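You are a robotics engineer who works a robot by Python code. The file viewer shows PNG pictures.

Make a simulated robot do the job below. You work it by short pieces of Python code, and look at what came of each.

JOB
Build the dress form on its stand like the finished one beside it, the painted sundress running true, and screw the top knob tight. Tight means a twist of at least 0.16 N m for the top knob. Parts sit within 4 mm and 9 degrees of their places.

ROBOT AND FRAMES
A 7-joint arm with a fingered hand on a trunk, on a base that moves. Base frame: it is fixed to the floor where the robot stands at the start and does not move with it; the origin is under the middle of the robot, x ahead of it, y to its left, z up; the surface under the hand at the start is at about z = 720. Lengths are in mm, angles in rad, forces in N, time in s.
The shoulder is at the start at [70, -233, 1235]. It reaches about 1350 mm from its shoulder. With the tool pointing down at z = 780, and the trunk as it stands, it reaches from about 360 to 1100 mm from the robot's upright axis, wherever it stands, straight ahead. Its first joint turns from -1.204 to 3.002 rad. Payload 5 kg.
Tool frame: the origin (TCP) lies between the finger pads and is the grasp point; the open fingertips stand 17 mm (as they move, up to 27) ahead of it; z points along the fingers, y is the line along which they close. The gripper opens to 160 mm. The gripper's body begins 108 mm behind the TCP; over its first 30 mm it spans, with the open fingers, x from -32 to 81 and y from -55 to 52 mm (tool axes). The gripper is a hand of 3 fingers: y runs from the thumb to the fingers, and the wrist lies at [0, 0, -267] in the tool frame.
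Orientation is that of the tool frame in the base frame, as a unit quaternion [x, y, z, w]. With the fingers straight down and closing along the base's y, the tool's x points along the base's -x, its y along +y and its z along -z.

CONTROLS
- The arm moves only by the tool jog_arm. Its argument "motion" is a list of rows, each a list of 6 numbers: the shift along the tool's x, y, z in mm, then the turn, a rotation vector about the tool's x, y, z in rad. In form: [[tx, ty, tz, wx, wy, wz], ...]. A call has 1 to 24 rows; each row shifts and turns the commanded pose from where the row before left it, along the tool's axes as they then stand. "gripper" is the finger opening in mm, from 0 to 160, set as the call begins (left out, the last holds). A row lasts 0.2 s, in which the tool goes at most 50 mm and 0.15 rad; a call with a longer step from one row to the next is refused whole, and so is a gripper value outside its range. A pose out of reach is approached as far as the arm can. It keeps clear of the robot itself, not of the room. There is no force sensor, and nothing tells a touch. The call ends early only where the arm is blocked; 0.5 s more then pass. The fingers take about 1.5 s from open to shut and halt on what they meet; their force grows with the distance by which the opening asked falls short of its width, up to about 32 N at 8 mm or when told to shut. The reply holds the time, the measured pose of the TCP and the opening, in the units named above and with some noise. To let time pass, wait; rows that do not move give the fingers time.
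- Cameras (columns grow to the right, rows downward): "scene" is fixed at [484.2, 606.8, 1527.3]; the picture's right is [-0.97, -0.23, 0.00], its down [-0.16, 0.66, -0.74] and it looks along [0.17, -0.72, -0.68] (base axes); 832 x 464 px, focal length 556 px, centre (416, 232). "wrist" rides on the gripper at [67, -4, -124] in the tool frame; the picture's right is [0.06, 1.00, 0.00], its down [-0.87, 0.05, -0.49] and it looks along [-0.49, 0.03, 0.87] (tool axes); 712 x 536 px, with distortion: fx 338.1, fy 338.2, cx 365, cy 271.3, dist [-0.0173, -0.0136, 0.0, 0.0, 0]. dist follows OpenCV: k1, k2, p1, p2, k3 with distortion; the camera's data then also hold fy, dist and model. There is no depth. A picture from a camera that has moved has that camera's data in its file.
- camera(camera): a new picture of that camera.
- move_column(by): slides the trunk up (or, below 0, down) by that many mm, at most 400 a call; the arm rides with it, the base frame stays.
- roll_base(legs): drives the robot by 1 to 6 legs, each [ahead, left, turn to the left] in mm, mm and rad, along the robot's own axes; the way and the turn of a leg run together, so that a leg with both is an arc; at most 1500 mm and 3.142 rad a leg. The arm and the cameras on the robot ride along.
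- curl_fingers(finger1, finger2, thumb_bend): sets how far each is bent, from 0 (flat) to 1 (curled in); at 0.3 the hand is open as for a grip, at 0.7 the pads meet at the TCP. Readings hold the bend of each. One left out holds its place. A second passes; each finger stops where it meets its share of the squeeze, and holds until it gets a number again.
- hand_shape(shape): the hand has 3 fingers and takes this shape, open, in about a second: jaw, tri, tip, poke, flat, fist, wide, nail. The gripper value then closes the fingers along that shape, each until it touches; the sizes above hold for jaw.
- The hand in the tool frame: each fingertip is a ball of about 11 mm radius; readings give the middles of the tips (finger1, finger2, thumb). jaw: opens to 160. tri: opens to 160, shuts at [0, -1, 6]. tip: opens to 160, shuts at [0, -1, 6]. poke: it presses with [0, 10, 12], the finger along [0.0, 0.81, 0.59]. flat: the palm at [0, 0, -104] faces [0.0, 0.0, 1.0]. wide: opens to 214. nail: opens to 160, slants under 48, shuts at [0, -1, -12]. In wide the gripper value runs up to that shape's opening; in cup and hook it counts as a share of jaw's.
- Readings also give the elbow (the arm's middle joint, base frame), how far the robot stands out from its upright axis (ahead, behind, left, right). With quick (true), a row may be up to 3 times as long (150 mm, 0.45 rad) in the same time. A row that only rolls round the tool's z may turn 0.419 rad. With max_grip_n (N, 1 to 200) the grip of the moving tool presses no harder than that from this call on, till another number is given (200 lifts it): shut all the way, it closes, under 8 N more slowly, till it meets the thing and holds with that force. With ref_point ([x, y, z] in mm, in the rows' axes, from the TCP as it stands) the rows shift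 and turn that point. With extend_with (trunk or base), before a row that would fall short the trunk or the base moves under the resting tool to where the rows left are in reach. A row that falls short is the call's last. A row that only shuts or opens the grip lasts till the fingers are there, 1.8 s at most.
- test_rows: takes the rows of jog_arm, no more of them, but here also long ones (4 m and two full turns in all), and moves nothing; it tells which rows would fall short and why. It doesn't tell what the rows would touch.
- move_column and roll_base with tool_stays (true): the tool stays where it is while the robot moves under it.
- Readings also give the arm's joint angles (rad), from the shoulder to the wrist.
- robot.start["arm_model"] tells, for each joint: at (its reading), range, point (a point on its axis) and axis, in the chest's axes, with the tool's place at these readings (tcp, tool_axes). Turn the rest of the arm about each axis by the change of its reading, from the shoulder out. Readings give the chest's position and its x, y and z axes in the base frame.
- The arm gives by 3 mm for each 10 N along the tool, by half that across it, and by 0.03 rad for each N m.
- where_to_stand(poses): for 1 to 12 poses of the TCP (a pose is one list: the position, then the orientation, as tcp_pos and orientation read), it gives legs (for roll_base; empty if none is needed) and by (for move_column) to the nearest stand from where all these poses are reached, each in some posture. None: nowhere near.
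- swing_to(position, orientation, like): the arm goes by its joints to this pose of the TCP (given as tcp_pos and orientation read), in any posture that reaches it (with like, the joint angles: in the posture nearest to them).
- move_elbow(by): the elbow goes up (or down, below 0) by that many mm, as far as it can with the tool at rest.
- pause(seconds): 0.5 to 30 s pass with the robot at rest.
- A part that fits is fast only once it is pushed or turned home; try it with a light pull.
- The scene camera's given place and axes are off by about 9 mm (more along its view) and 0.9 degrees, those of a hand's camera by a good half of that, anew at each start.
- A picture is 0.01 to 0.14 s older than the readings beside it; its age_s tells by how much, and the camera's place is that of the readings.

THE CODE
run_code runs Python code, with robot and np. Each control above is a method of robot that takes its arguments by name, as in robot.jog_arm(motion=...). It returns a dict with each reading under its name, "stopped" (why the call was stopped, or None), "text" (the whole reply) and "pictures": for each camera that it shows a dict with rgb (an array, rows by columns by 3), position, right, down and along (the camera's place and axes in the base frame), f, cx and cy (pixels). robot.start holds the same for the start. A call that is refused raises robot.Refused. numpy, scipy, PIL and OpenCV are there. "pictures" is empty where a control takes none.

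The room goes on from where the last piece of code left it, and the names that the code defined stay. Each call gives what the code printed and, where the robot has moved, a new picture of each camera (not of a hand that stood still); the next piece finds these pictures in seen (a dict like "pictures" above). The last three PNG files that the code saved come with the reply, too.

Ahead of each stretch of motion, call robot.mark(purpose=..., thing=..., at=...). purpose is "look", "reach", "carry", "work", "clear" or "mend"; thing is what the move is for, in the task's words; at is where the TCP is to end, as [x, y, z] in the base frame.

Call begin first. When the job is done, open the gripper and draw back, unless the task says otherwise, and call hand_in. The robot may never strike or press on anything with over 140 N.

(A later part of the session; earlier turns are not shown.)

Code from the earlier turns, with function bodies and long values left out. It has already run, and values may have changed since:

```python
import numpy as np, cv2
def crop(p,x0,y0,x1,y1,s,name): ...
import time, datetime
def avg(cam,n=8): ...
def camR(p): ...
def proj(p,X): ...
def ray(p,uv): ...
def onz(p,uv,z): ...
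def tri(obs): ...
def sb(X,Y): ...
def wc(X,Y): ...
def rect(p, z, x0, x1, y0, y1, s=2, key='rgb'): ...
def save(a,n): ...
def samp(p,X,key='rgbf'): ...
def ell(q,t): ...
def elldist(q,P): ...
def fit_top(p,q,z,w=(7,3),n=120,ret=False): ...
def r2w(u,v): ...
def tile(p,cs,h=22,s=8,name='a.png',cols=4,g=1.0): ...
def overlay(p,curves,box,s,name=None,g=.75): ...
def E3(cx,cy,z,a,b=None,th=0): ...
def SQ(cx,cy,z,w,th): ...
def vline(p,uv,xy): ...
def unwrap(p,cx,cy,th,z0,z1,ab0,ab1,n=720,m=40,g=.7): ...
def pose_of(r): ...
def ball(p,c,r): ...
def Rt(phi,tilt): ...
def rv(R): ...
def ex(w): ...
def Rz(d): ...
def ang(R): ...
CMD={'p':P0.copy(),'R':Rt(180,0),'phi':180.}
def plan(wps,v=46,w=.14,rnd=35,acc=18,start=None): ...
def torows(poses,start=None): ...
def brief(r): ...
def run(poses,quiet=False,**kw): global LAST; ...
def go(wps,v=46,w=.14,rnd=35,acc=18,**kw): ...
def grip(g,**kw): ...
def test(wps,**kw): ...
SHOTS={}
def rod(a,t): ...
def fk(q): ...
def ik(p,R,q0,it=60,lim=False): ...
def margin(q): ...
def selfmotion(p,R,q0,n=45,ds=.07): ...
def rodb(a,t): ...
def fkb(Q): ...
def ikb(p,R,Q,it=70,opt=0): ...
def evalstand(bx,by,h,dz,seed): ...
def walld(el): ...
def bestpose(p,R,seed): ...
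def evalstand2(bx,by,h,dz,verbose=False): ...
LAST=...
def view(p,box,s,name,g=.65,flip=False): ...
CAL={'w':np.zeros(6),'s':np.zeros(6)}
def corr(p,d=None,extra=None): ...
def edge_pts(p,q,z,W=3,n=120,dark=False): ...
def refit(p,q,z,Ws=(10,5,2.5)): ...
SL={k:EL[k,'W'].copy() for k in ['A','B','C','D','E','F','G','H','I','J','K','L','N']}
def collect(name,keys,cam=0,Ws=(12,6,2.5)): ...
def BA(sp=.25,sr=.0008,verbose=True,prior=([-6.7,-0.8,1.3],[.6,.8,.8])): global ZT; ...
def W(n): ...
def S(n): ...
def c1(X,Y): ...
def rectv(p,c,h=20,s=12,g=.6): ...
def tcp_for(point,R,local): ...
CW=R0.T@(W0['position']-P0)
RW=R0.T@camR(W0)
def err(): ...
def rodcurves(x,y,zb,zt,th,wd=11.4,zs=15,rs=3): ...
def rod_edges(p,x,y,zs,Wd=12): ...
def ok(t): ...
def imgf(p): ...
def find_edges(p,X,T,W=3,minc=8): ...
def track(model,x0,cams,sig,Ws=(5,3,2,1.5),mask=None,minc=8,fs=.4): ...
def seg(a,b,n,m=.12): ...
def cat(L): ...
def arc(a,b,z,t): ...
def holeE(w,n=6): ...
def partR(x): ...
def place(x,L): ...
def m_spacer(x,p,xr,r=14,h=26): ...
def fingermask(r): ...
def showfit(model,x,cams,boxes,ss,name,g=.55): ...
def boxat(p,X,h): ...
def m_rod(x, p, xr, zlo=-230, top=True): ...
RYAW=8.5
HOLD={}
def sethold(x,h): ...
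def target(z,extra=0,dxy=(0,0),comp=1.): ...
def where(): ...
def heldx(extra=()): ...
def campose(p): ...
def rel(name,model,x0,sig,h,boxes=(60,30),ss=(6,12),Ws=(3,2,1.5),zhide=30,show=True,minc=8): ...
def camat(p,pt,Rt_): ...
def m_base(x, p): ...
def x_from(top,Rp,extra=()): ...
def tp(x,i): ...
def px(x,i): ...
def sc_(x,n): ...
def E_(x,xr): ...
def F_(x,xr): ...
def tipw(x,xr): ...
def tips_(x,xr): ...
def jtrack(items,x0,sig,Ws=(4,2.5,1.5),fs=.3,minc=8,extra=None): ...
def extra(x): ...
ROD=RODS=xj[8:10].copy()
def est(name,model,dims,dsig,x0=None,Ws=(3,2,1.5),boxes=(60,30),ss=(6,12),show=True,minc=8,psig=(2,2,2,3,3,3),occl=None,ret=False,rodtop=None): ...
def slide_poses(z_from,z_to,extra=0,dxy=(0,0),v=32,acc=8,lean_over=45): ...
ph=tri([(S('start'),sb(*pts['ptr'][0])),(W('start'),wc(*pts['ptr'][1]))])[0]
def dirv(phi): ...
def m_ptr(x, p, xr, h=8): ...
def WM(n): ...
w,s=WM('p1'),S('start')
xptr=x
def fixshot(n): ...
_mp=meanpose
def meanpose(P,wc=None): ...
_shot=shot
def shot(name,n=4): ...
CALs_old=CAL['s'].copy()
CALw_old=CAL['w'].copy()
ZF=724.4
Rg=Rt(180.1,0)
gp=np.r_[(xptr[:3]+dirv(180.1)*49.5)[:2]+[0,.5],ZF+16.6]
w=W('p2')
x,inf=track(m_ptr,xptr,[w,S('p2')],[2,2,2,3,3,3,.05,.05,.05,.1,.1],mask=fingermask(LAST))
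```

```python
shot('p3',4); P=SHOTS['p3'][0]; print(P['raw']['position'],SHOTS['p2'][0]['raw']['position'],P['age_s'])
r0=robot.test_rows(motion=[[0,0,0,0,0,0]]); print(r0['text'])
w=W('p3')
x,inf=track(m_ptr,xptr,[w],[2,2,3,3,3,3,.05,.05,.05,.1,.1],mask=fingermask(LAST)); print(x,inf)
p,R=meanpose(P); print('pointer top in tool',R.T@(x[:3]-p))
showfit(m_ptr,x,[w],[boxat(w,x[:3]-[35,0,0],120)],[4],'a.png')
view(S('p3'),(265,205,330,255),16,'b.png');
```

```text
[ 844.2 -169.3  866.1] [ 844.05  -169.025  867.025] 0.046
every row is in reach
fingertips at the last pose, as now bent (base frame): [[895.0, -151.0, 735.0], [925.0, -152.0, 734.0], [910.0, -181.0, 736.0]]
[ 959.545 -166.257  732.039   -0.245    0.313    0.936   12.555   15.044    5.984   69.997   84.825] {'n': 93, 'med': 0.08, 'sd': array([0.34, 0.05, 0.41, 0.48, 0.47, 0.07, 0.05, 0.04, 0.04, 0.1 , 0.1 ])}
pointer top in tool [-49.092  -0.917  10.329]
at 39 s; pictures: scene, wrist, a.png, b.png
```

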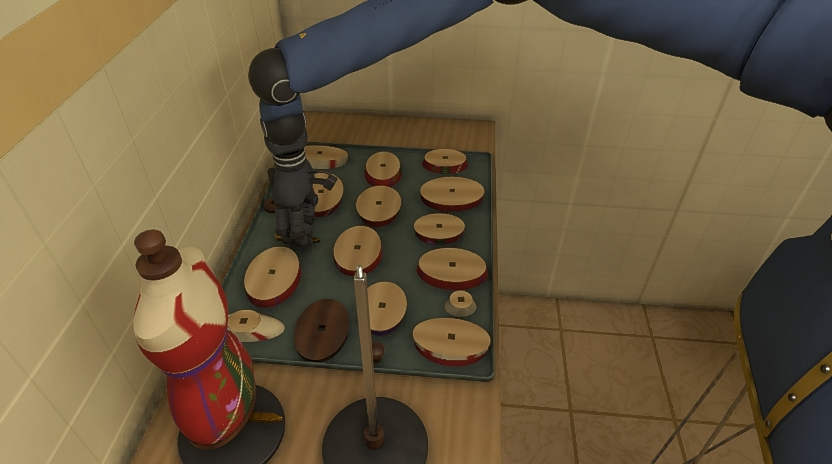

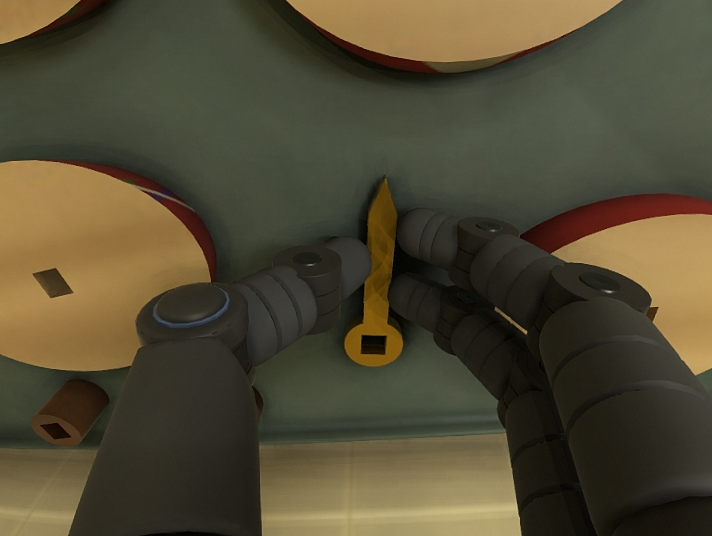

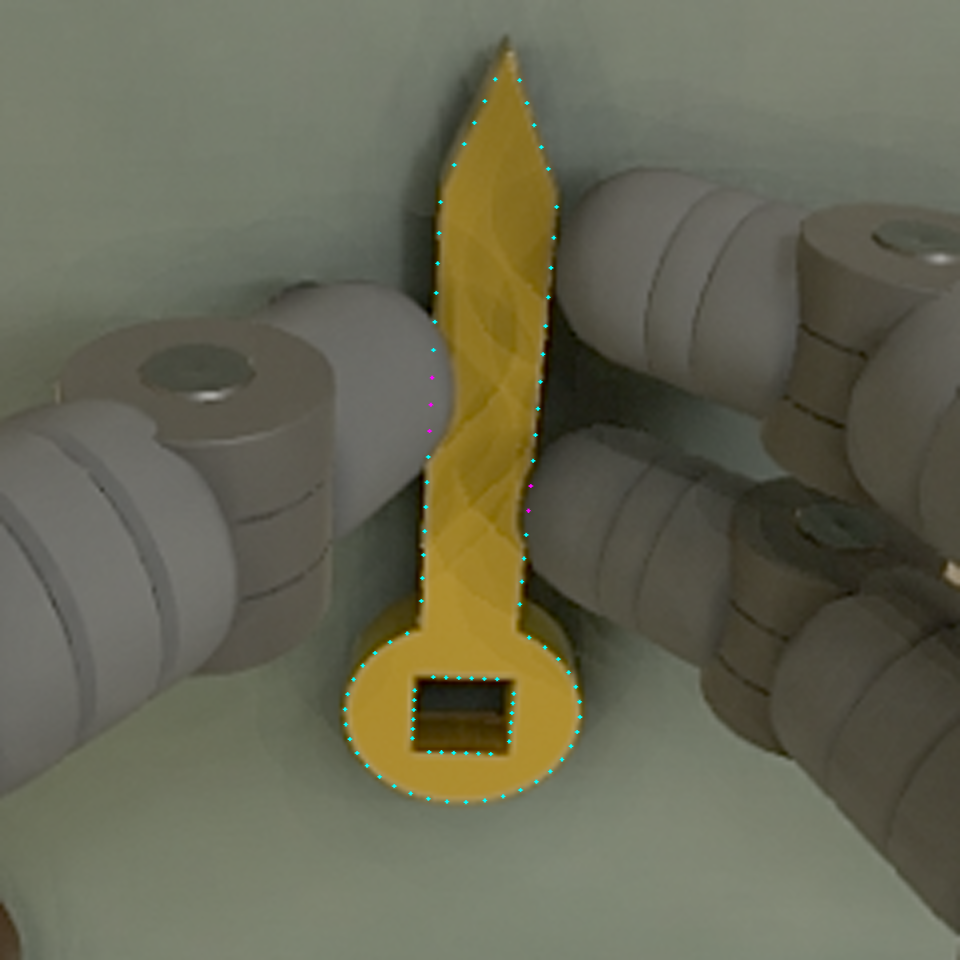

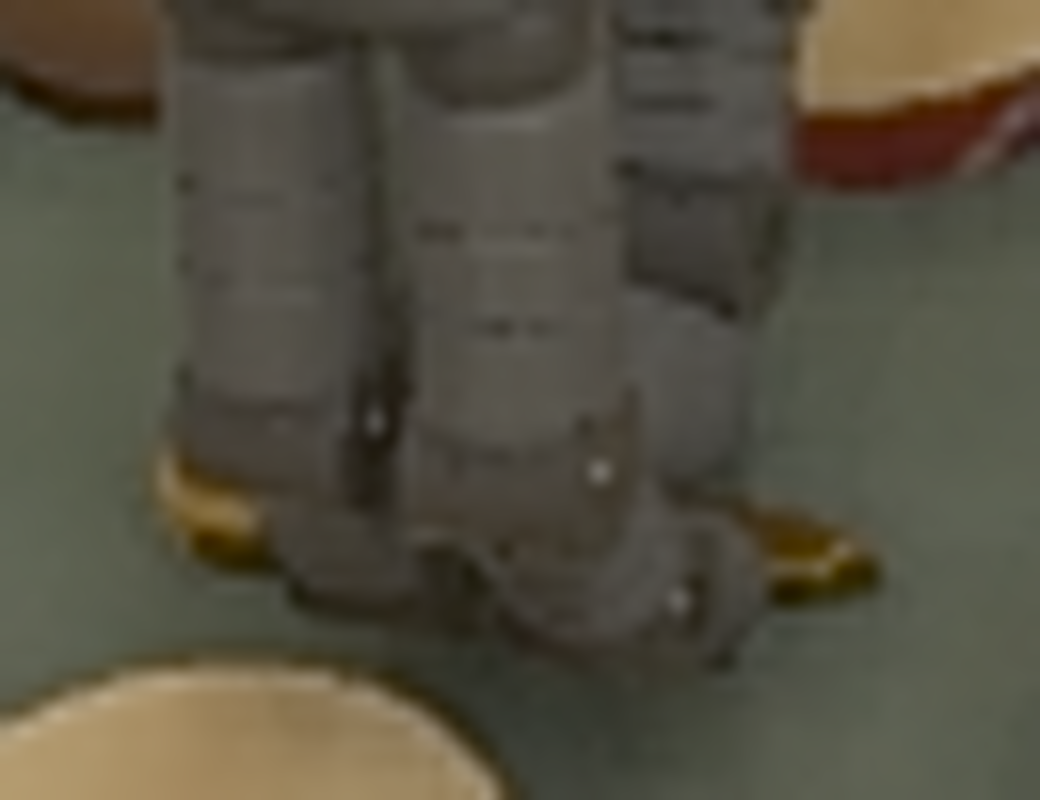

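```python
def inhand(name,model,x0=None,dims=None,dsig=None,psig=(3,3,3,5,5,5),Ws=(5,3,2,1.5),show=None,minc=8):
    """part pose in the tool frame from the hand camera alone"""
    P=SHOTS[name][0]; p,R=meanpose(P); w=W(name)
    if x0 is None: Rp=R@HOLD['R']; x0=x_from(p+R@HOLD['loc']+Rp[:,2]*HOLD['h'],Rp,dims)
    x,inf=track(model,x0,[w],np.r_[psig,dsig],Ws=Ws,mask=fingermask(P['r']),minc=minc); Rp=partR(x)
    loc=R.T@(x[:3]-Rp[:,2]*HOLD['h']-p); Rl=R.T@Rp
    msg='' if 'loc' not in HOLD else f"moved {(loc-HOLD['loc']).round(2)} {np.degrees(rv(Rl@HOLD['R'].T)).round(1)}"
    print('   in hand',loc.round(2),'world tilt/yaw',x[3:6].round(1),msg,'n',inf['n'],'med',inf['med'])
    HOLD.update(loc=loc,R=Rl)
    if show: showfit(model,x,[w],[boxat(w,x[:3]+Rp[:,0]*HOLD.get('cx',0),show)],[max(2,480//show)],'a.png')
    return x
DP=[12.55,15.04,5.99,70,84.8]; DPS=[.03,.03,.03,.1,.1]
HOLD.clear(); HOLD.update(h=8,ab=(50,16),cx=-35,yaw=RYAW)
inhand('p3',m_ptr,x,dsig=DPS)
Rp=Rt(188.5,0)
robot.mark(purpose='carry',thing='pointer',at=tcp_for([*ROD,768],Rp,HOLD['loc']).tolist())
r=go([(CMD['p']+[0,0,22],CMD['R'])],v=9,acc=5); shot('p4',3)
inhand('p4',m_ptr,dims=DP,dsig=DPS,show=120);
```

```text
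in hand [-49.02  -0.95  18.3 ] world tilt/yaw [-0.3  0.3  0.9]  n 93 med 0.08
t 40.5 tcp [ 909.9 -164.   761.5] ang [180.    -0.11   0.11] | err [-0.4  1.4 -1.5] [ 0.11  0.11 -0.1 ] w 0.0 stop None
   tips [[15.0, 6.9, 6.2], [-14.9, 6.8, 6.3], [0.3, -9.5, 3.7]] q [1.653, 0.62, -1.969, 1.297, -1.246, 0.155, 0.689] elbow [547.1, -359.8, 1253.5] out [972.0, 280.0, 280.0, 634.0]
   in hand [-48.01  -1.06  17.61] world tilt/yaw [-3.5 -7.9  1.4] moved [ 1.01 -0.11 -0.69] [ 3.4 -8.3 -0.6] n 32 med 0.19
at 40 s; pictures: scene, wrist, a.png
```

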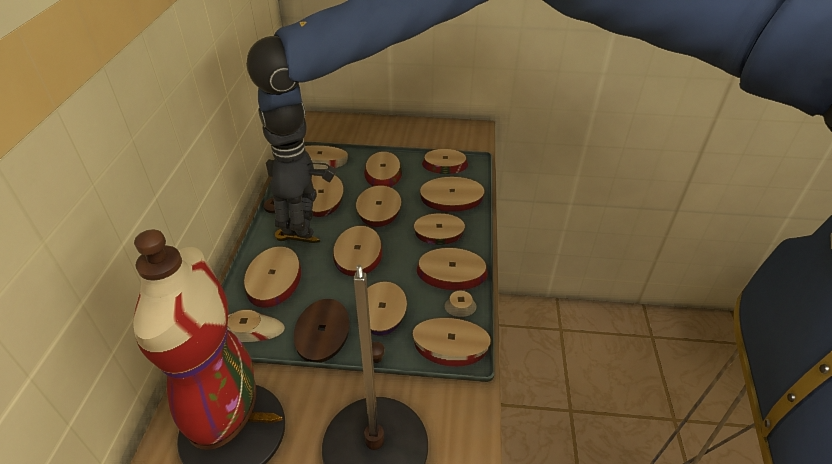

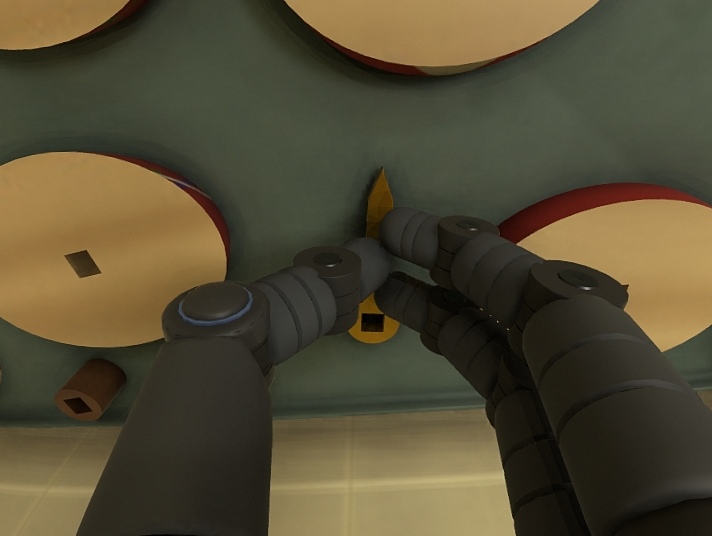

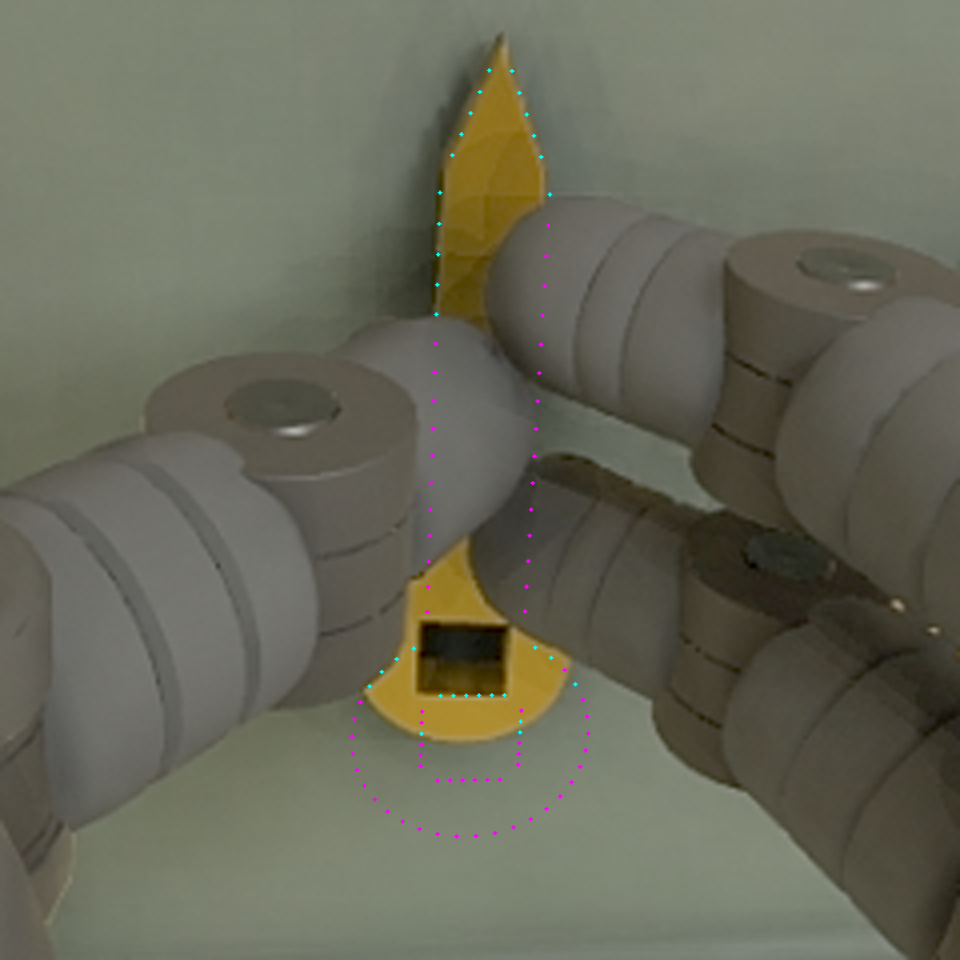

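```python
robot.mark(purpose='mend',thing='pointer',at=[910,-165.5,730])
r=go([(np.r_[CMD['p'][:2],785],CMD['R'])],v=14,acc=11,quiet=True)
r=robot.hand_shape(shape='nail'); LAST=r; brief(r)
r=go([(np.r_[CMD['p'][:2],768],CMD['R'])],v=3,acc=3,gripper=23)
time.sleep(.5); shot('p5',3)
w=W('p5')
x,inf=track(m_ptr,xptr,[w],[3,3,.5,.01,.01,3,.05,.05,.05,.1,.1],mask=fingermask(LAST)); print(x,inf)
view(S('p5'),(265,195,330,255),14,'b.png');
```

```text
t 42.3 tcp [ 910.7 -165.5  784.4] ang [180.    -0.11   0.11] | err [ 0.4 -0.1 -0.6] [ 0.11  0.11 -0.1 ] w 159.2 stop None
   tips [[15.3, 87.2, 8.2], [-14.3, 88.2, 7.1], [0.5, -85.7, 7.1]] q [1.696, 0.62, -1.99, 1.309, -1.258, 0.183, 0.698] elbow [545.9, -359.8, 1269.7] out [972.0, 280.0, 280.0, 635.0]
t 44.0 tcp [ 909.6 -164.3  768.9] ang [180.    -0.11   0.11] | err [-0.7  1.1  0.9] [ 0.11  0.11 -0.1 ] w 60.3 stop None
   tips [[15.0, 33.5, -9.5], [-14.9, 31.6, -9.6], [0.1, -49.0, 4.9]] q [1.676, 0.618, -1.988, 1.302, -1.244, 0.173, 0.696] elbow [545.3, -358.2, 1262.1] out [972.0, 280.0, 280.0, 634.0]
[ 959.599 -165.703  732.708   -0.      -0.       0.906   12.563   15.054    5.972   70.003   84.828] {'n': 98, 'med': 0.08, 'sd': array([0.26, 0.05, 0.36, 0.01, 0.01, 0.06, 0.05, 0.04, 0.04, 0.1 , 0.1 ])}
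at 45 s; pictures: scene, wrist, b.png
```

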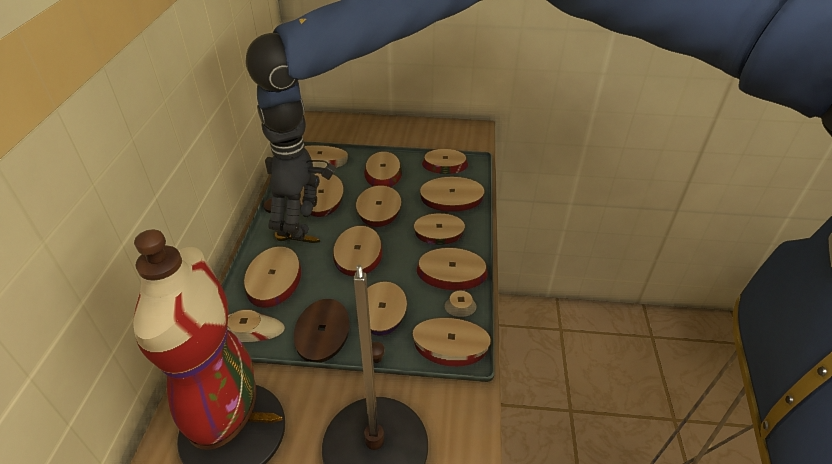

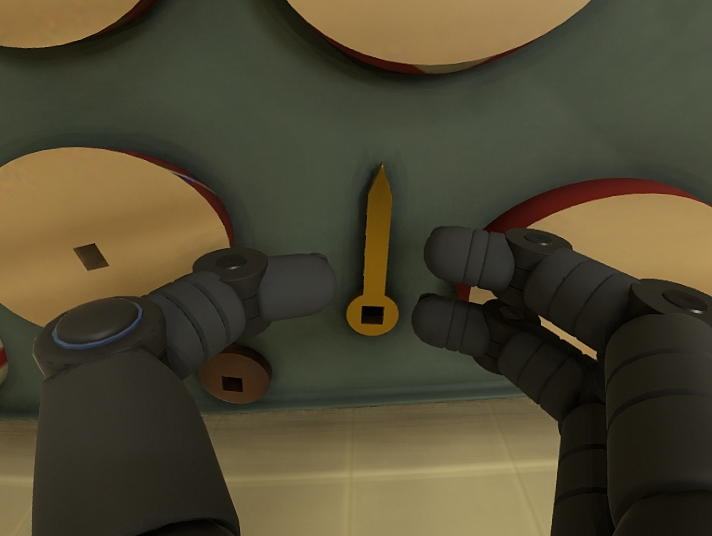

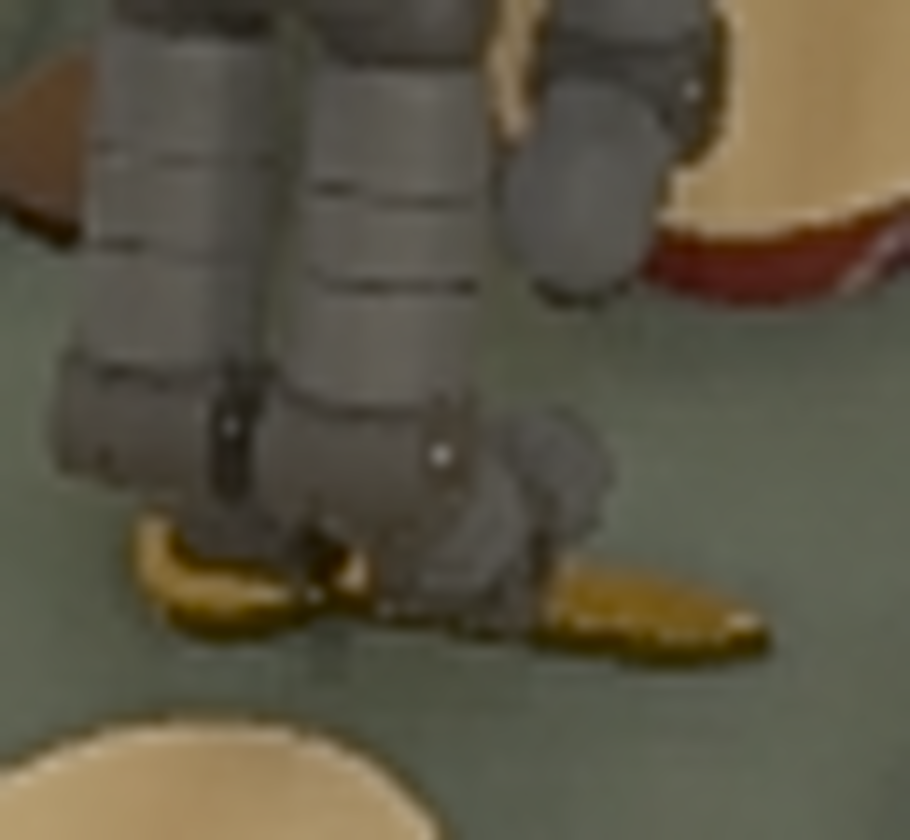

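```python
def toolpt(name,uv,xpl):
    P=SHOTS[name][0]; p,R=meanpose(P); w=W(name); o=R.T@(w['position']-p); v=R.T@ray(w,uv)[0]; return o+v*(xpl-o[0])/v[0]
print('nail  f1 distal',toolpt('p5',(537,240),25),'f1 mid',toolpt('p5',(692,295),28),'f2 distal',toolpt('p5',(517,312),-5),'th distal',toolpt('p5',(232,263),11),'th mid',toolpt('p5',(97,318),15))
print('jaw12 f1 distal',toolpt('p3',(492,226),25),'f1 mid',toolpt('p3',(597,280),28),'th distal',toolpt('p3',(307,258),11),'th mid',toolpt('p3',(188,302),15))
print('jaw34 f1 distal',toolpt('p1',(523,230),25),'f1 mid',toolpt('p1',(636,286),28),'th distal',toolpt('p1',(278,259),11),'th mid',toolpt('p1',(157,307),15))
print('jaw160 f1 distal',toolpt('start',(643,244),25),'th distal',toolpt('start',(138,253),11),'th mid',toolpt('start',(113,318),15))
print(robot.test_rows(motion=[[0,0,0,0,0,0]])['text'],CMD['p'])
p,R=meanpose(SHOTS['p5'][0]); w=W('p5')
overlay(w,[ball(w,p+R@np.array(t),r_) for t,r_ in (([15,22,-11],10),([-15,22,-11],10),([0,-23,-11],11))],(150,180,712,420),2.5,'a.png',g=.5);
for k in 'LK':
    E=ell(SL[k]+[0,0,1.5 if k=='L' else 0,1.5 if k=='L' else 0,0],np.linspace(0,2*np.pi,720))
    for xx in (875,885,895,905,915,925,935):
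        m=np.abs(E[:,0]-xx)<1; print(k,xx,(E[m,1].min() if k=='L' else E[m,1].max()).round(1)+165.7 if m.any() else None,end=' | ')
    print()
```

```text
nail  f1 distal [ 25.     48.666 -18.343] f1 mid [ 28.     70.962 -54.901] f2 distal [ -5.     50.426 -17.86 ] th distal [ 11.    -54.201 -20.455] th mid [ 15.    -73.061 -58.681]
jaw12 f1 distal [25.    36.794 -7.502] f1 mid [ 28.     49.167 -49.873] th distal [ 11.    -29.538 -13.682] th mid [ 15.    -54.907 -50.074]
jaw34 f1 distal [25.    47.409 -9.671] f1 mid [ 28.     58.184 -51.889] th distal [ 11.    -39.536 -15.679] th mid [ 15.    -61.494 -52.961]
jaw160 f1 distal [ 25.     88.281 -15.933] th distal [ 11.    -88.691 -16.868] th mid [ 15.    -69.352 -58.322]
every row is in reach
fingertips at the last pose, as now bent (base frame): [[895.0, -142.0, 780.0], [925.0, -143.0, 779.0], [911.0, -195.0, 781.0]] [ 910.327 -165.352  768.   ]
L 875 114.39999999999999 | L 885 79.49999999999999 | L 895 64.49999999999999 | L 905 54.89999999999999 | L 915 49.099999999999994 | L 925 45.999999999999986 | L 935 45.499999999999986 | 
K 875 -102.10000000000002 | K 885 -84.80000000000001 | K 895 -76.60000000000002 | K 905 -72.70000000000002 | K 915 -71.70000000000002 | K 925 -73.0 | K 935 -76.80000000000001 |
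at 45 s; pictures: scene, wrist, a.png
```

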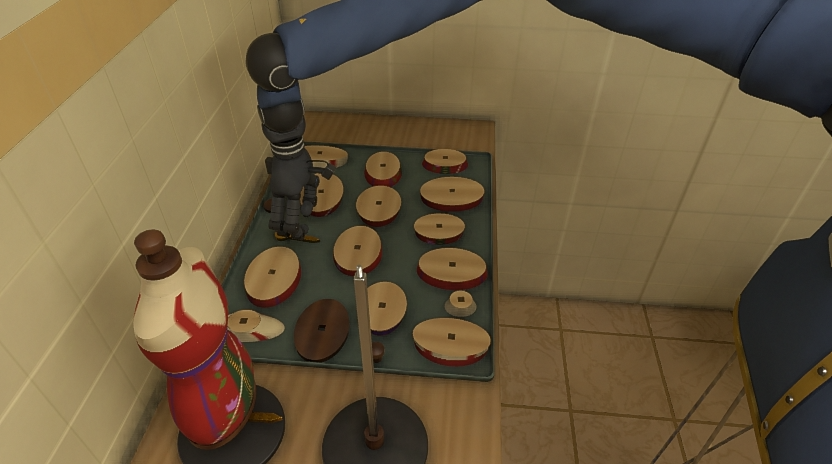

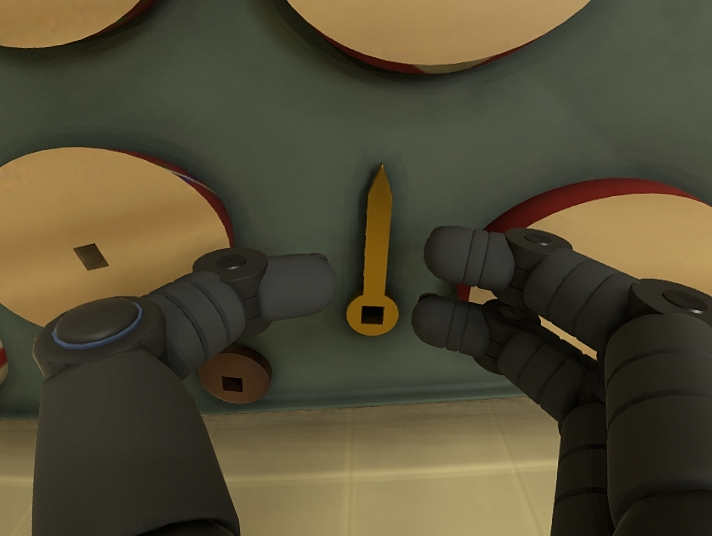

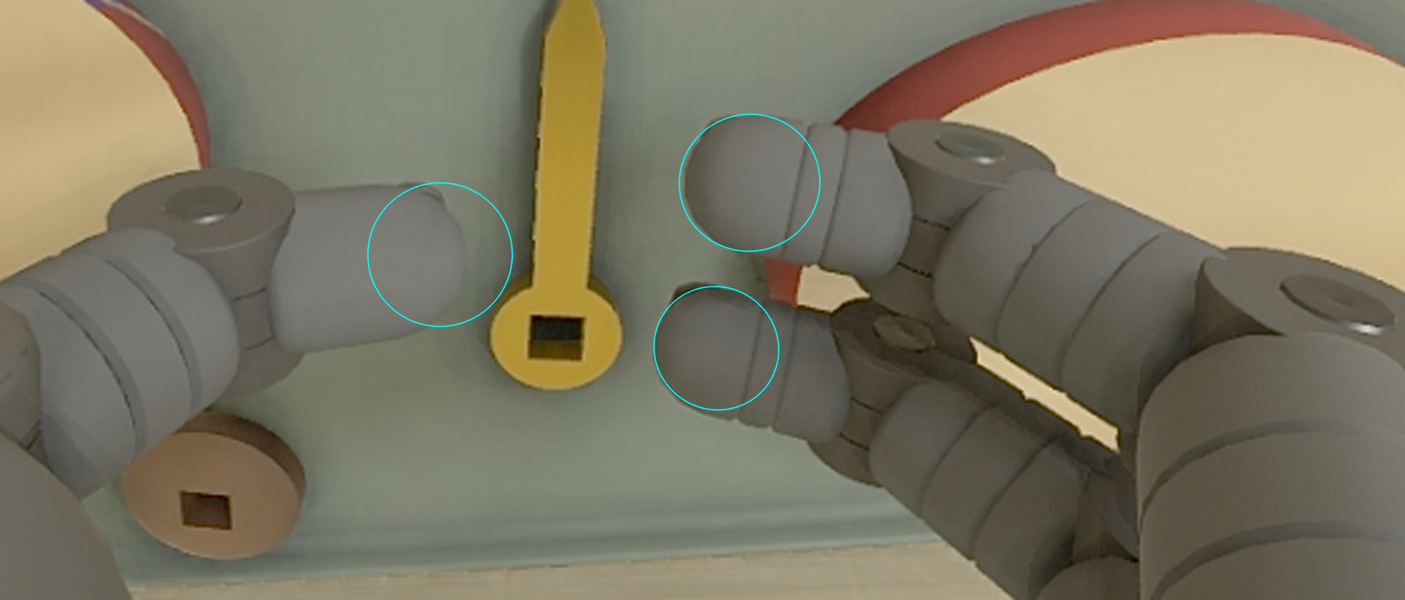

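```python
PTR=np.array([959.7,-165.7]); PY=0.9
def ptr_pts(c=PTR,yaw=PY):
    t=np.linspace(0,2*np.pi,60); L=[15*np.c_[np.cos(t),np.sin(t)]]
    for sg in (-1,1): L+=[np.linspace([-14,6*sg],[-70,6*sg],50),np.linspace([-70,6*sg],[-85,0],15)]
    return np.vstack(L)@Rz(yaw)[:2,:2].T+c
NB={k:ell(SL[k]+[0,0,g,g,0],np.linspace(0,2*np.pi,400)) for k,g in (('L',1.),('K',0),('H',0))}
NB['cap']=ell([1015,-251,22,22,0],np.linspace(0,2*np.pi,100))
def nail_clear(P,c,phi,t):
    u=dirv(phi)[:2];v=dirv(phi-90)[:2]; X=(P-c)@u;Y=(P-c)@v; out=[]
    for x0,sg,kn in ((15,1,28),(-15,1,28),(0,-1,27)):
        y=Y*sg-t; x=X-x0
        d1=np.hypot(x,y-np.clip(y,0,kn))-11
        qx=np.abs(x)-11;qy=np.abs(y-kn)-12.5; d2=np.hypot(np.maximum(qx,0),np.maximum(qy,0))+np.minimum(np.maximum(qx,qy),0)
        out.append(np.minimum(d1,d2).min())
    return min(out)
PP=ptr_pts()
for yaw in (15,20,25,30,35,40,45):
    best=None
    for s in (42,46,50,54):
        for dy in np.arange(-10,11,2):
            for t in (22,25,28,31,34):
                c=PTR+[-s,dy-.8]; a=nail_clear(PP,c,180+yaw,t)
                if a<1.5: continue
                b=min(nail_clear(NB[k],c,180+yaw,tt) for k in NB for tt in (t,17))
                ring=c+dirv(yaw)[:2]*s; rc=np.linalg.norm(NB['L']-ring,axis=1).min()-15
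                if best is None or min(b,rc+3)>best[0]: best=(min(b,rc+3),b,rc,a,s,dy,t)
    print(yaw,np.round(best,1))
```

```text
15 [-9.  -9.  28.1  1.8 54.  -6.  28. ]
20 [-6.2 -6.2 25.3  1.8 54.  -8.  31. ]
25 [-3.8 -3.8 18.7  2.4 54.  -6.  31. ]
30 [ 0.4  0.4 14.   3.8 54.  -6.  34. ]
35 [ 5.9  5.9  7.6  3.9 54.  -4.  34. ]
40 [ 7.   7.1  4.   2.2 50.  -2.  34. ]
45 [ 2.3  6.4 -0.7  2.1 46.   2.  34. ]
at 45 s; pictures: none, as the robot has not moved
```

```python
c=PTR+[-50,-3.6]; Rg=Rt(218.5,0)
r=go([(np.r_[c,752],Rg)],v=30,w=.09,acc=12,gripper=44)
time.sleep(.4); shot('p6',3)
print(robot.test_rows(motion=[[0,0,0,0,0,0]])['text'],CMD['p'])
n='p6'; w=W(n); p,R=meanpose(SHOTS[n][0])
x,inf=track(m_ptr,np.r_[PTR,732.3,0,0,.9,DP],[w],[3,3,.5,.01,.01,3,.05,.05,.05,.1,.1],mask=fingermask(LAST)); print(x,inf)
```

```text
t 46.9 tcp [ 910.6 -168.8  750.5] ang [218.54  -0.36   0.01] | err [ 0.9  0.5 -1.5] [-0.22  0.29  0.04] w 46.3 stop None
   tips [[14.7, 33.2, -12.4], [-15.8, 32.3, -10.5], [0.3, -34.0, -12.9]] q [1.705, 0.593, -2.101, 1.302, -1.162, 0.22, 0.052] elbow [554.5, -351.2, 1275.0] out [980.0, 280.0, 280.0, 626.0]
every row is in reach
fingertips at the last pose, as now bent (base frame): [[877.0, -153.0, 764.0], [902.0, -135.0, 763.0], [931.0, -196.0, 765.0]] [ 909.7 -169.3  752. ]
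[ 959.732 -165.559  732.723   -0.      -0.       1.112   12.579   15.024    5.9     70.011   84.811] {'n': 88, 'med': 0.06, 'sd': array([0.21, 0.13, 0.31, 0.01, 0.01, 0.06, 0.07, 0.04, 0.04, 0.1 , 0.1 ])}
at 47 s; pictures: scene, wrist
```

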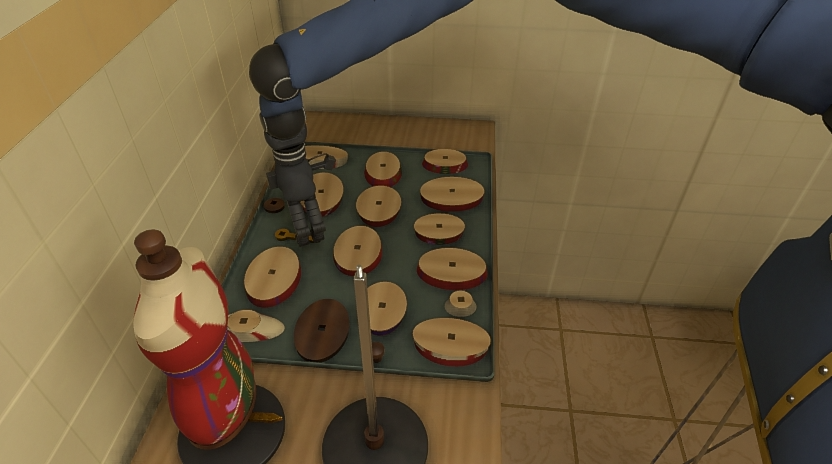

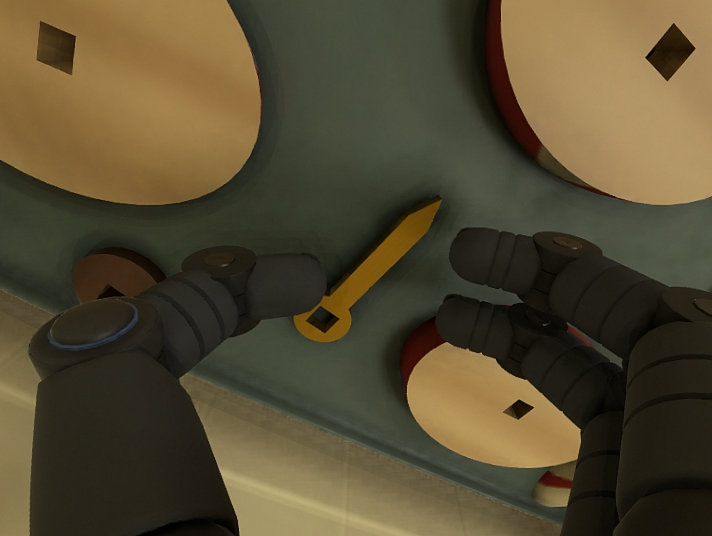

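```python
r=go([(np.r_[c,723.6],Rg)],v=12,acc=5)
shot('p7a',2)
r=grip(0,max_grip_n=5); time.sleep(1.0); shot('p7',3)
print(robot.test_rows(motion=[[0,0,0,0,0,0]])['text'],CMD['p'])
save(np.hstack([view(W('p7a'),(200,150,600,400),2,None,.5),view(W('p7'),(200,150,600,400),2,None,.5)]),'a.png')
```

```text
t 48.0 tcp [ 909.6 -169.7  723.6] ang [218.28   0.15   0.07] | err [-0.1 -0.4  0. ] [ 0.15 -0.07 -0.22] w 46.3 stop None
   tips [[14.7, 33.2, -12.4], [-15.8, 32.3, -10.5], [0.3, -34.0, -12.9]] q [1.67, 0.593, -2.1, 1.292, -1.134, 0.199, 0.052] elbow [555.1, -348.4, 1254.7] out [979.0, 280.0, 280.0, 625.0]
t 49.7 tcp [ 909.8 -169.5  723.7] ang [218.28   0.25   0.03] | err [ 0.1 -0.2  0.1] [ 0.18 -0.18 -0.22] w 13.6 stop None
   tips [[14.7, 17.7, -10.9], [-14.6, 9.6, -10.9], [0.5, -25.2, -13.0]] q [1.67, 0.593, -2.098, 1.292, -1.133, 0.199, 0.052] elbow [556.4, -350.9, 1256.5] out [976.0, 280.0, 280.0, 625.0]
every row is in reach
fingertips at the last pose, as now bent (base frame): [[887.0, -164.0, 736.0], [916.0, -153.0, 736.0], [923.0, -186.0, 737.0]] [ 909.7 -169.3  723.6]
at 50 s; pictures: scene, wrist, a.png
```

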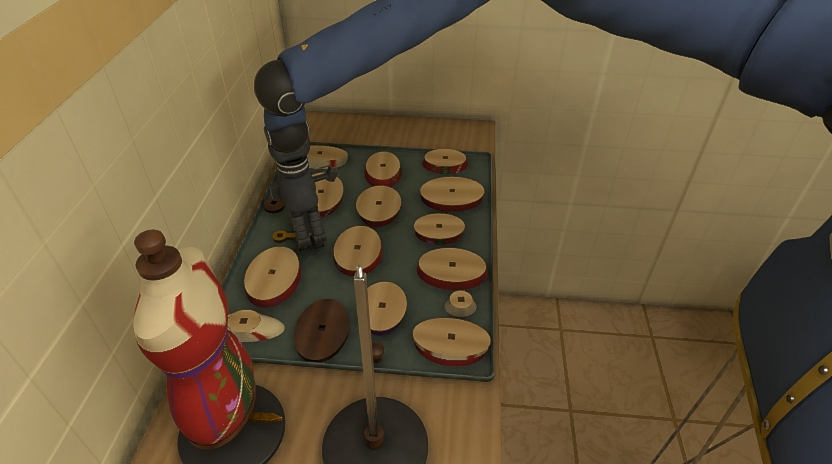

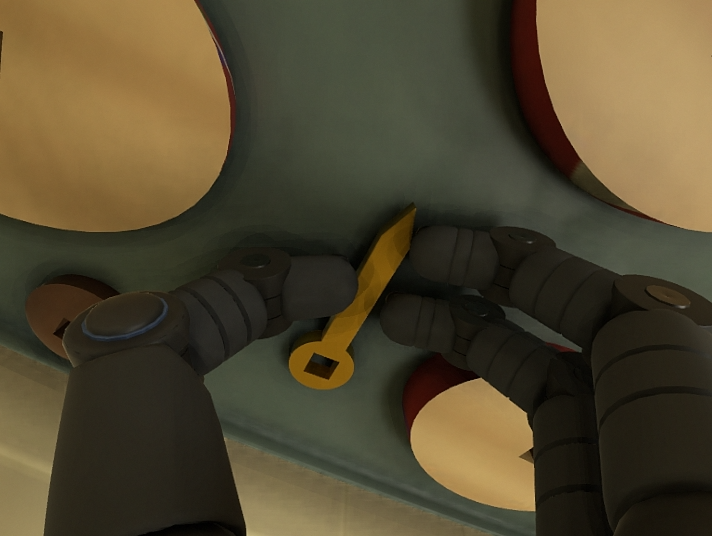

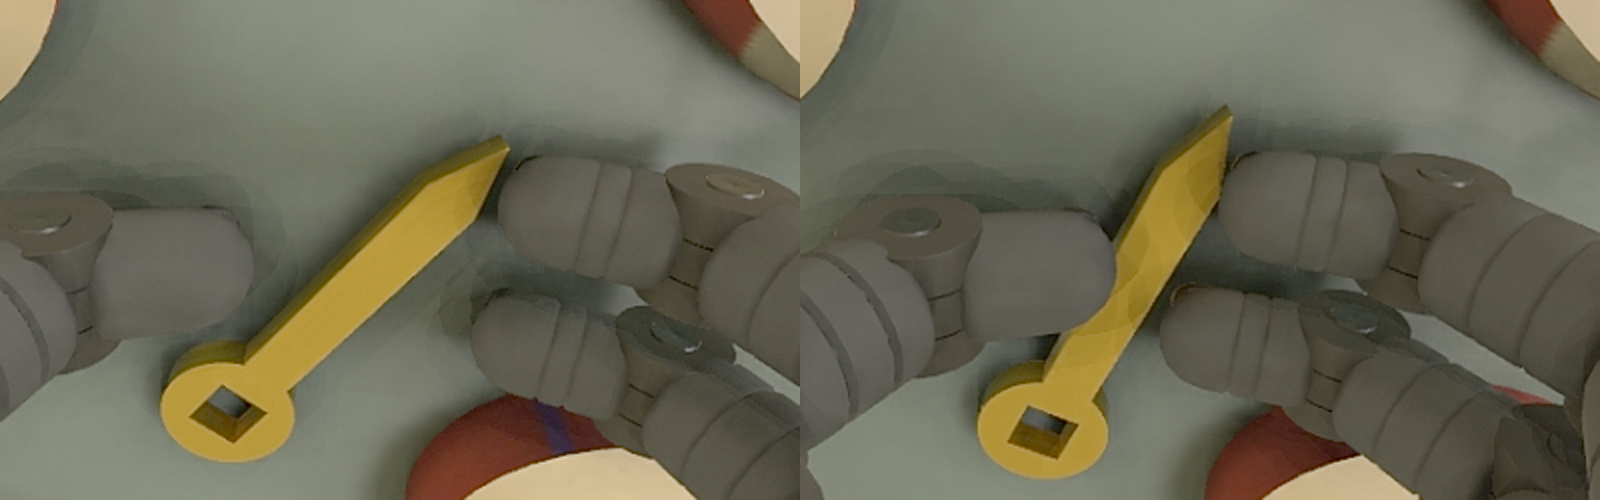

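```python
n='p7'; w=W(n); p,R=meanpose(SHOTS[n][0])
h0=onz(w,(321,365),732.6)[0]; t0=onz(w,(415,207),732.6)[0]; yw=np.degrees(np.arctan2(*(h0-t0)[1::-1])); print(h0,yw)
rr=dict(LAST); rr['fingertips']=[[14.7,17.7,-11],[-14.6,9.6,-11],[0,-21,-13]]
x,inf=track(m_ptr,np.r_[h0,0,0,yw,DP],[w],[3,3,2,3,3,3,.05,.05,.05,.1,.1],mask=fingermask(rr)); print(x,inf,R.T@(x[:3]-p))
showfit(m_ptr,x,[w],[boxat(w,x[:3]-dirv(yw)*40,110)],[5],'a.png')
PTR2=x[:2]; PY2=x[5]; PP2=ptr_pts(PTR2,PY2)
for dyaw in (0,3,6):
  for s in (44,48,52):
    for t in (20,22):
        cc=PTR2-dirv(PY2)[:2]*s; print(dyaw,s,t,round(nail_clear(PP2,cc,180+PY2+dyaw,t),1),{k:round(nail_clear(NB[k],cc,180+PY2+dyaw,t),1) for k in NB})
```

```text
[ 961.825 -159.962  732.6  ] 15.134850440289432
[ 962.543 -159.478  732.474    0.071   -0.26    15.058   12.597   15.009    5.902   70.004   84.802] {'n': 89, 'med': 0.08, 'sd': array([0.28, 0.18, 0.35, 0.39, 0.41, 0.13, 0.1 , 0.05, 0.05, 0.1 , 0.1 ])} [-47.375 -25.447  -8.164]
0 44 20 3.0 {'L': np.float64(-10.3), 'K': np.float64(7.5), 'H': np.float64(49.6), 'cap': np.float64(51.4)}
0 44 22 5.0 {'L': np.float64(-10.9), 'K': np.float64(5.7), 'H': np.float64(49.6), 'cap': np.float64(50.3)}
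0 48 20 3.0 {'L': np.float64(-8.5), 'K': np.float64(5.7), 'H': np.float64(45.6), 'cap': np.float64(54.7)}
0 48 22 5.0 {'L': np.float64(-9.9), 'K': np.float64(3.9), 'H': np.float64(45.6), 'cap': np.float64(53.6)}
0 52 20 3.0 {'L': np.float64(-7.0), 'K': np.float64(4.2), 'H': np.float64(41.6), 'cap': np.float64(58.1)}
0 52 22 5.0 {'L': np.float64(-7.9), 'K': np.float64(2.3), 'H': np.float64(41.6), 'cap': np.float64(57.0)}
3 44 20 2.2 {'L': np.float64(-9.8), 'K': np.float64(8.6), 'H': np.float64(46.5), 'cap': np.float64(49.3)}
3 44 22 4.2 {'L': np.float64(-10.7), 'K': np.float64(6.9), 'H': np.float64(46.5), 'cap': np.float64(48.1)}
3 48 20 2.2 {'L': np.float64(-7.9), 'K': np.float64(6.6), 'H': np.float64(42.5), 'cap': np.float64(52.5)}
3 48 22 4.2 {'L': np.float64(-9.1), 'K': np.float64(4.9), 'H': np.float64(42.5), 'cap': np.float64(51.3)}
3 52 20 2.2 {'L': np.float64(-6.3), 'K': np.float64(4.9), 'H': np.float64(38.5), 'cap': np.float64(55.9)}
3 52 22 4.2 {'L': np.float64(-7.1), 'K': np.float64(3.1), 'H': np.float64(38.5), 'cap': np.float64(54.7)}
6 44 20 1.3 {'L': np.float64(-9.0), 'K': np.float64(10.0), 'H': np.float64(43.5), 'cap': np.float64(47.4)}
6 44 22 3.3 {'L': np.float64(-9.8), 'K': np.float64(8.5), 'H': np.float64(43.3), 'cap': np.float64(46.0)}
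6 48 20 1.3 {'L': np.float64(-7.0), 'K': np.float64(7.9), 'H': np.float64(39.5), 'cap': np.float64(50.6)}
6 48 22 3.3 {'L': np.float64(-8.1), 'K': np.float64(6.3), 'H': np.float64(39.3), 'cap': np.float64(49.2)}
6 52 20 1.3 {'L': np.float64(-5.3), 'K': np.float64(5.9), 'H': np.float64(35.5), 'cap': np.float64(53.8)}
6 52 22 3.3 {'L': np.float64(-6.0), 'K': np.float64(4.3), 'H': np.float64(35.3), 'cap': np.float64(52.5)}
at 50 s; pictures: a.png
```

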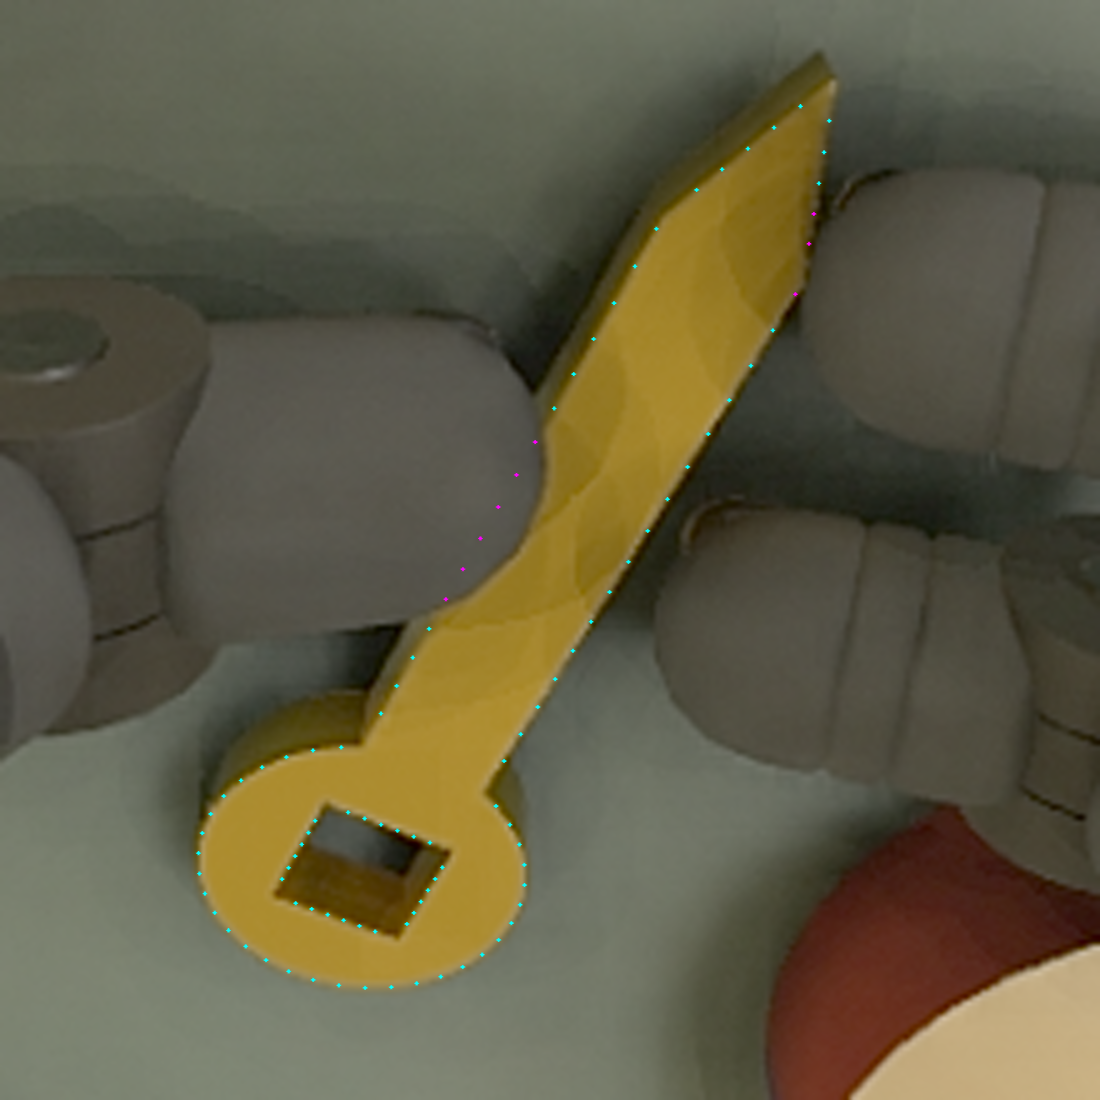

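```python
out=[]
for dx in range(-35,1,5):
  for dy in range(-12,9,3):
    for dt in (-10,-5,0,5,10):
        c2=c+[dx,dy]; hole=c2+Rz(dt)[:2,:2]@(PTR2-c); py=PY2+dt; PPx=ptr_pts(hole,py)
        a=min(nail_clear(NB[k],c2,218.5+dt,23) for k in NB)
        cc=hole-dirv(py)[:2]*47; b=min(nail_clear(NB[k],cc,180+py,23) for k in NB)
        d=min(np.linalg.norm(PPx[:,None]-NB[k][None,::4],axis=2).min() for k in NB)
        out.append((round(min(a,b,d),1),round(a,1),round(b,1),round(d,1),dx,dy,dt))
out.sort(reverse=True); print(np.array(out[:12]))
```

```text
[[ -0.3   0.   -0.3  23.9 -10.   -6.   10. ]
 [ -0.8   9.5  -0.8  32.5   0.  -12.   10. ]
 [ -0.9   4.6  -0.9  28.1  -5.   -9.   10. ]
 [ -1.2  -0.   -1.2  26.8 -10.   -9.   10. ]
 [ -1.5  -1.5  -1.4  27.6 -15.   -6.    5. ]
 [ -1.9   0.4  -1.9  27.3 -20.   -6.   -5. ]
 [ -2.    4.5  -2.   31.   -5.  -12.   10. ]
 [ -2.    0.4  -2.   21.1 -25.   -6.  -10. ]
 [ -2.   -2.   -2.   15.  -30.    0.  -10. ]
 [ -2.1   1.4  -2.1  20.4 -25.   -3.  -10. ]
 [ -2.1  -2.1  -1.9  28.1 -20.   -3.    0. ]
 [ -2.2   0.2  -2.2  21.  -10.   -3.   10. ]]
at 50 s; pictures: none, as the robot has not moved
```

```python
out=[]
for dx in range(-45,21,5):
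  for dy in range(-21,13,3):
    for dt in range(-25,41,5):
        a=min(nail_clear(NB[k],c+np.array([dx,dy])*f,218.5+dt*f,tt) for k in NB for f,tt in ((.5,18),(1,22)))
        if a<2: continue
        c2=c+[dx,dy]; hole=c2+Rz(dt)[:2,:2]@(PTR2-c); py=PY2+dt
        cc=hole-dirv(py)[:2]*47; b=min(nail_clear(NB[k],cc,180+py,22) for k in NB)
        if b<0: continue
        PPx=ptr_pts(hole,py); d=min(np.linalg.norm(PPx[::2,None]-NB[k][None,::4],axis=2).min() for k in NB)
        out.append((round(min(a,b,d),1),round(a,1),round(b,1),round(d,1),dx,dy,dt))
out.sort(reverse=True); print(np.array(out[:25]))
```

```text
[[ 19.1  19.1  21.   19.1  15.  -21.   40. ]
 [ 17.4  19.2  17.4  20.7  15.  -21.   35. ]
 [ 17.   21.4  17.   18.7  20.  -18.   40. ]
 [ 16.9  21.6  16.9  19.   20.  -21.   40. ]
 [ 16.7  16.7  20.2  21.4  10.  -21.   35. ]
 [ 16.6  18.9  19.8  16.6  15.  -18.   40. ]
 [ 16.6  16.6  25.1  17.7  10.  -21.   40. ]
 [ 16.6  16.6  17.8  19.   10.  -18.   35. ]
 [ 15.6  17.1  15.6  23.4  10.  -21.   30. ]
 [ 15.4  16.5  15.4  16.2  10.  -15.   35. ]
 [ 14.9  21.7  14.9  20.3  20.  -21.   35. ]
 [ 14.9  19.1  14.9  21.   15.  -18.   35. ]
 [ 14.9  16.4  22.7  14.9  10.  -18.   40. ]
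 [ 14.6  14.6  16.1  24.4   5.  -21.   30. ]
 [ 14.5  21.3  14.5  16.1  20.  -15.   40. ]
 [ 14.5  14.5  16.   21.6   5.  -18.   30. ]
 [ 14.3  14.3  21.7  20.3   5.  -21.   35. ]
 [ 14.1  14.1  21.4  16.2   5.  -21.   40. ]
 [ 14.1  14.1  20.8  17.4   5.  -18.   35. ]
 [ 14.   14.   18.5  14.5   5.  -15.   35. ]
 [ 13.9  18.8  17.4  13.9  15.  -15.   40. ]
 [ 13.6  14.4  13.6  18.8   5.  -15.   30. ]
 [ 13.4  14.   21.   13.4   5.  -18.   40. ]
 [ 13.1  19.6  13.1  22.5  15.  -21.   30. ]
 [ 13.1  17.   13.1  23.4  10.  -18.   30. ]]
at 50 s; pictures: none, as the robot has not moved
```

```python
print([o for o in out if o[4:]==(5,-15,25)])
r=go([(np.r_[c+[5,-15],724.0],Rt(243.5,0))],v=20,w=.09,acc=10)
shot('p8',3)
n='p8'; w=W(n); p,R=meanpose(SHOTS[n][0])
h0=np.r_[c+[5,-15]+Rz(25)[:2,:2]@(PTR2-c),732.6]
x,inf=track(m_ptr,np.r_[h0,0,0,PY2+25,DP],[w],[5,5,2,3,3,6,.05,.05,.05,.1,.1],Ws=(12,8,5,3,2),mask=fingermask(LAST)); print(x,inf,R.T@(x[:3]-p))
showfit(m_ptr,x,[w],[boxat(w,x[:3]-dirv(x[5])*40,110)],[5],'a.png')
```

```text
[(np.float64(9.1), np.float64(14.0), np.float64(9.1), np.float64(23.2), 5, -15, 25)]
t 51.6 tcp [ 915.9 -184.1  724.2] ang [243.5   -0.04   0.16] | err [1.2 0.2 0.2] [0.04 0.16 0.  ] w 6.2 stop None
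   tips [[15.1, 14.1, -12.1], [-15.2, 7.9, -10.9], [-0.2, -20.3, -12.9]] q [1.707, 0.579, -2.176, 1.274, -1.089, 0.255, -0.386] elbow [554.3, -345.5, 1271.1] out [998.0, 280.0, 280.0, 621.0]
[ 951.106 -157.82   736.846    4.806   17.008   43.802   12.557   12.911    6.017   70.      84.795] {'n': 52, 'med': 0.51, 'sd': array([0.34, 0.57, 0.71, 0.7 , 1.38, 0.13, 0.05, 0.1 , 0.07, 0.1 , 0.1 ])} [-39.509 -20.773 -12.815]
at 52 s; pictures: scene, wrist, a.png
```

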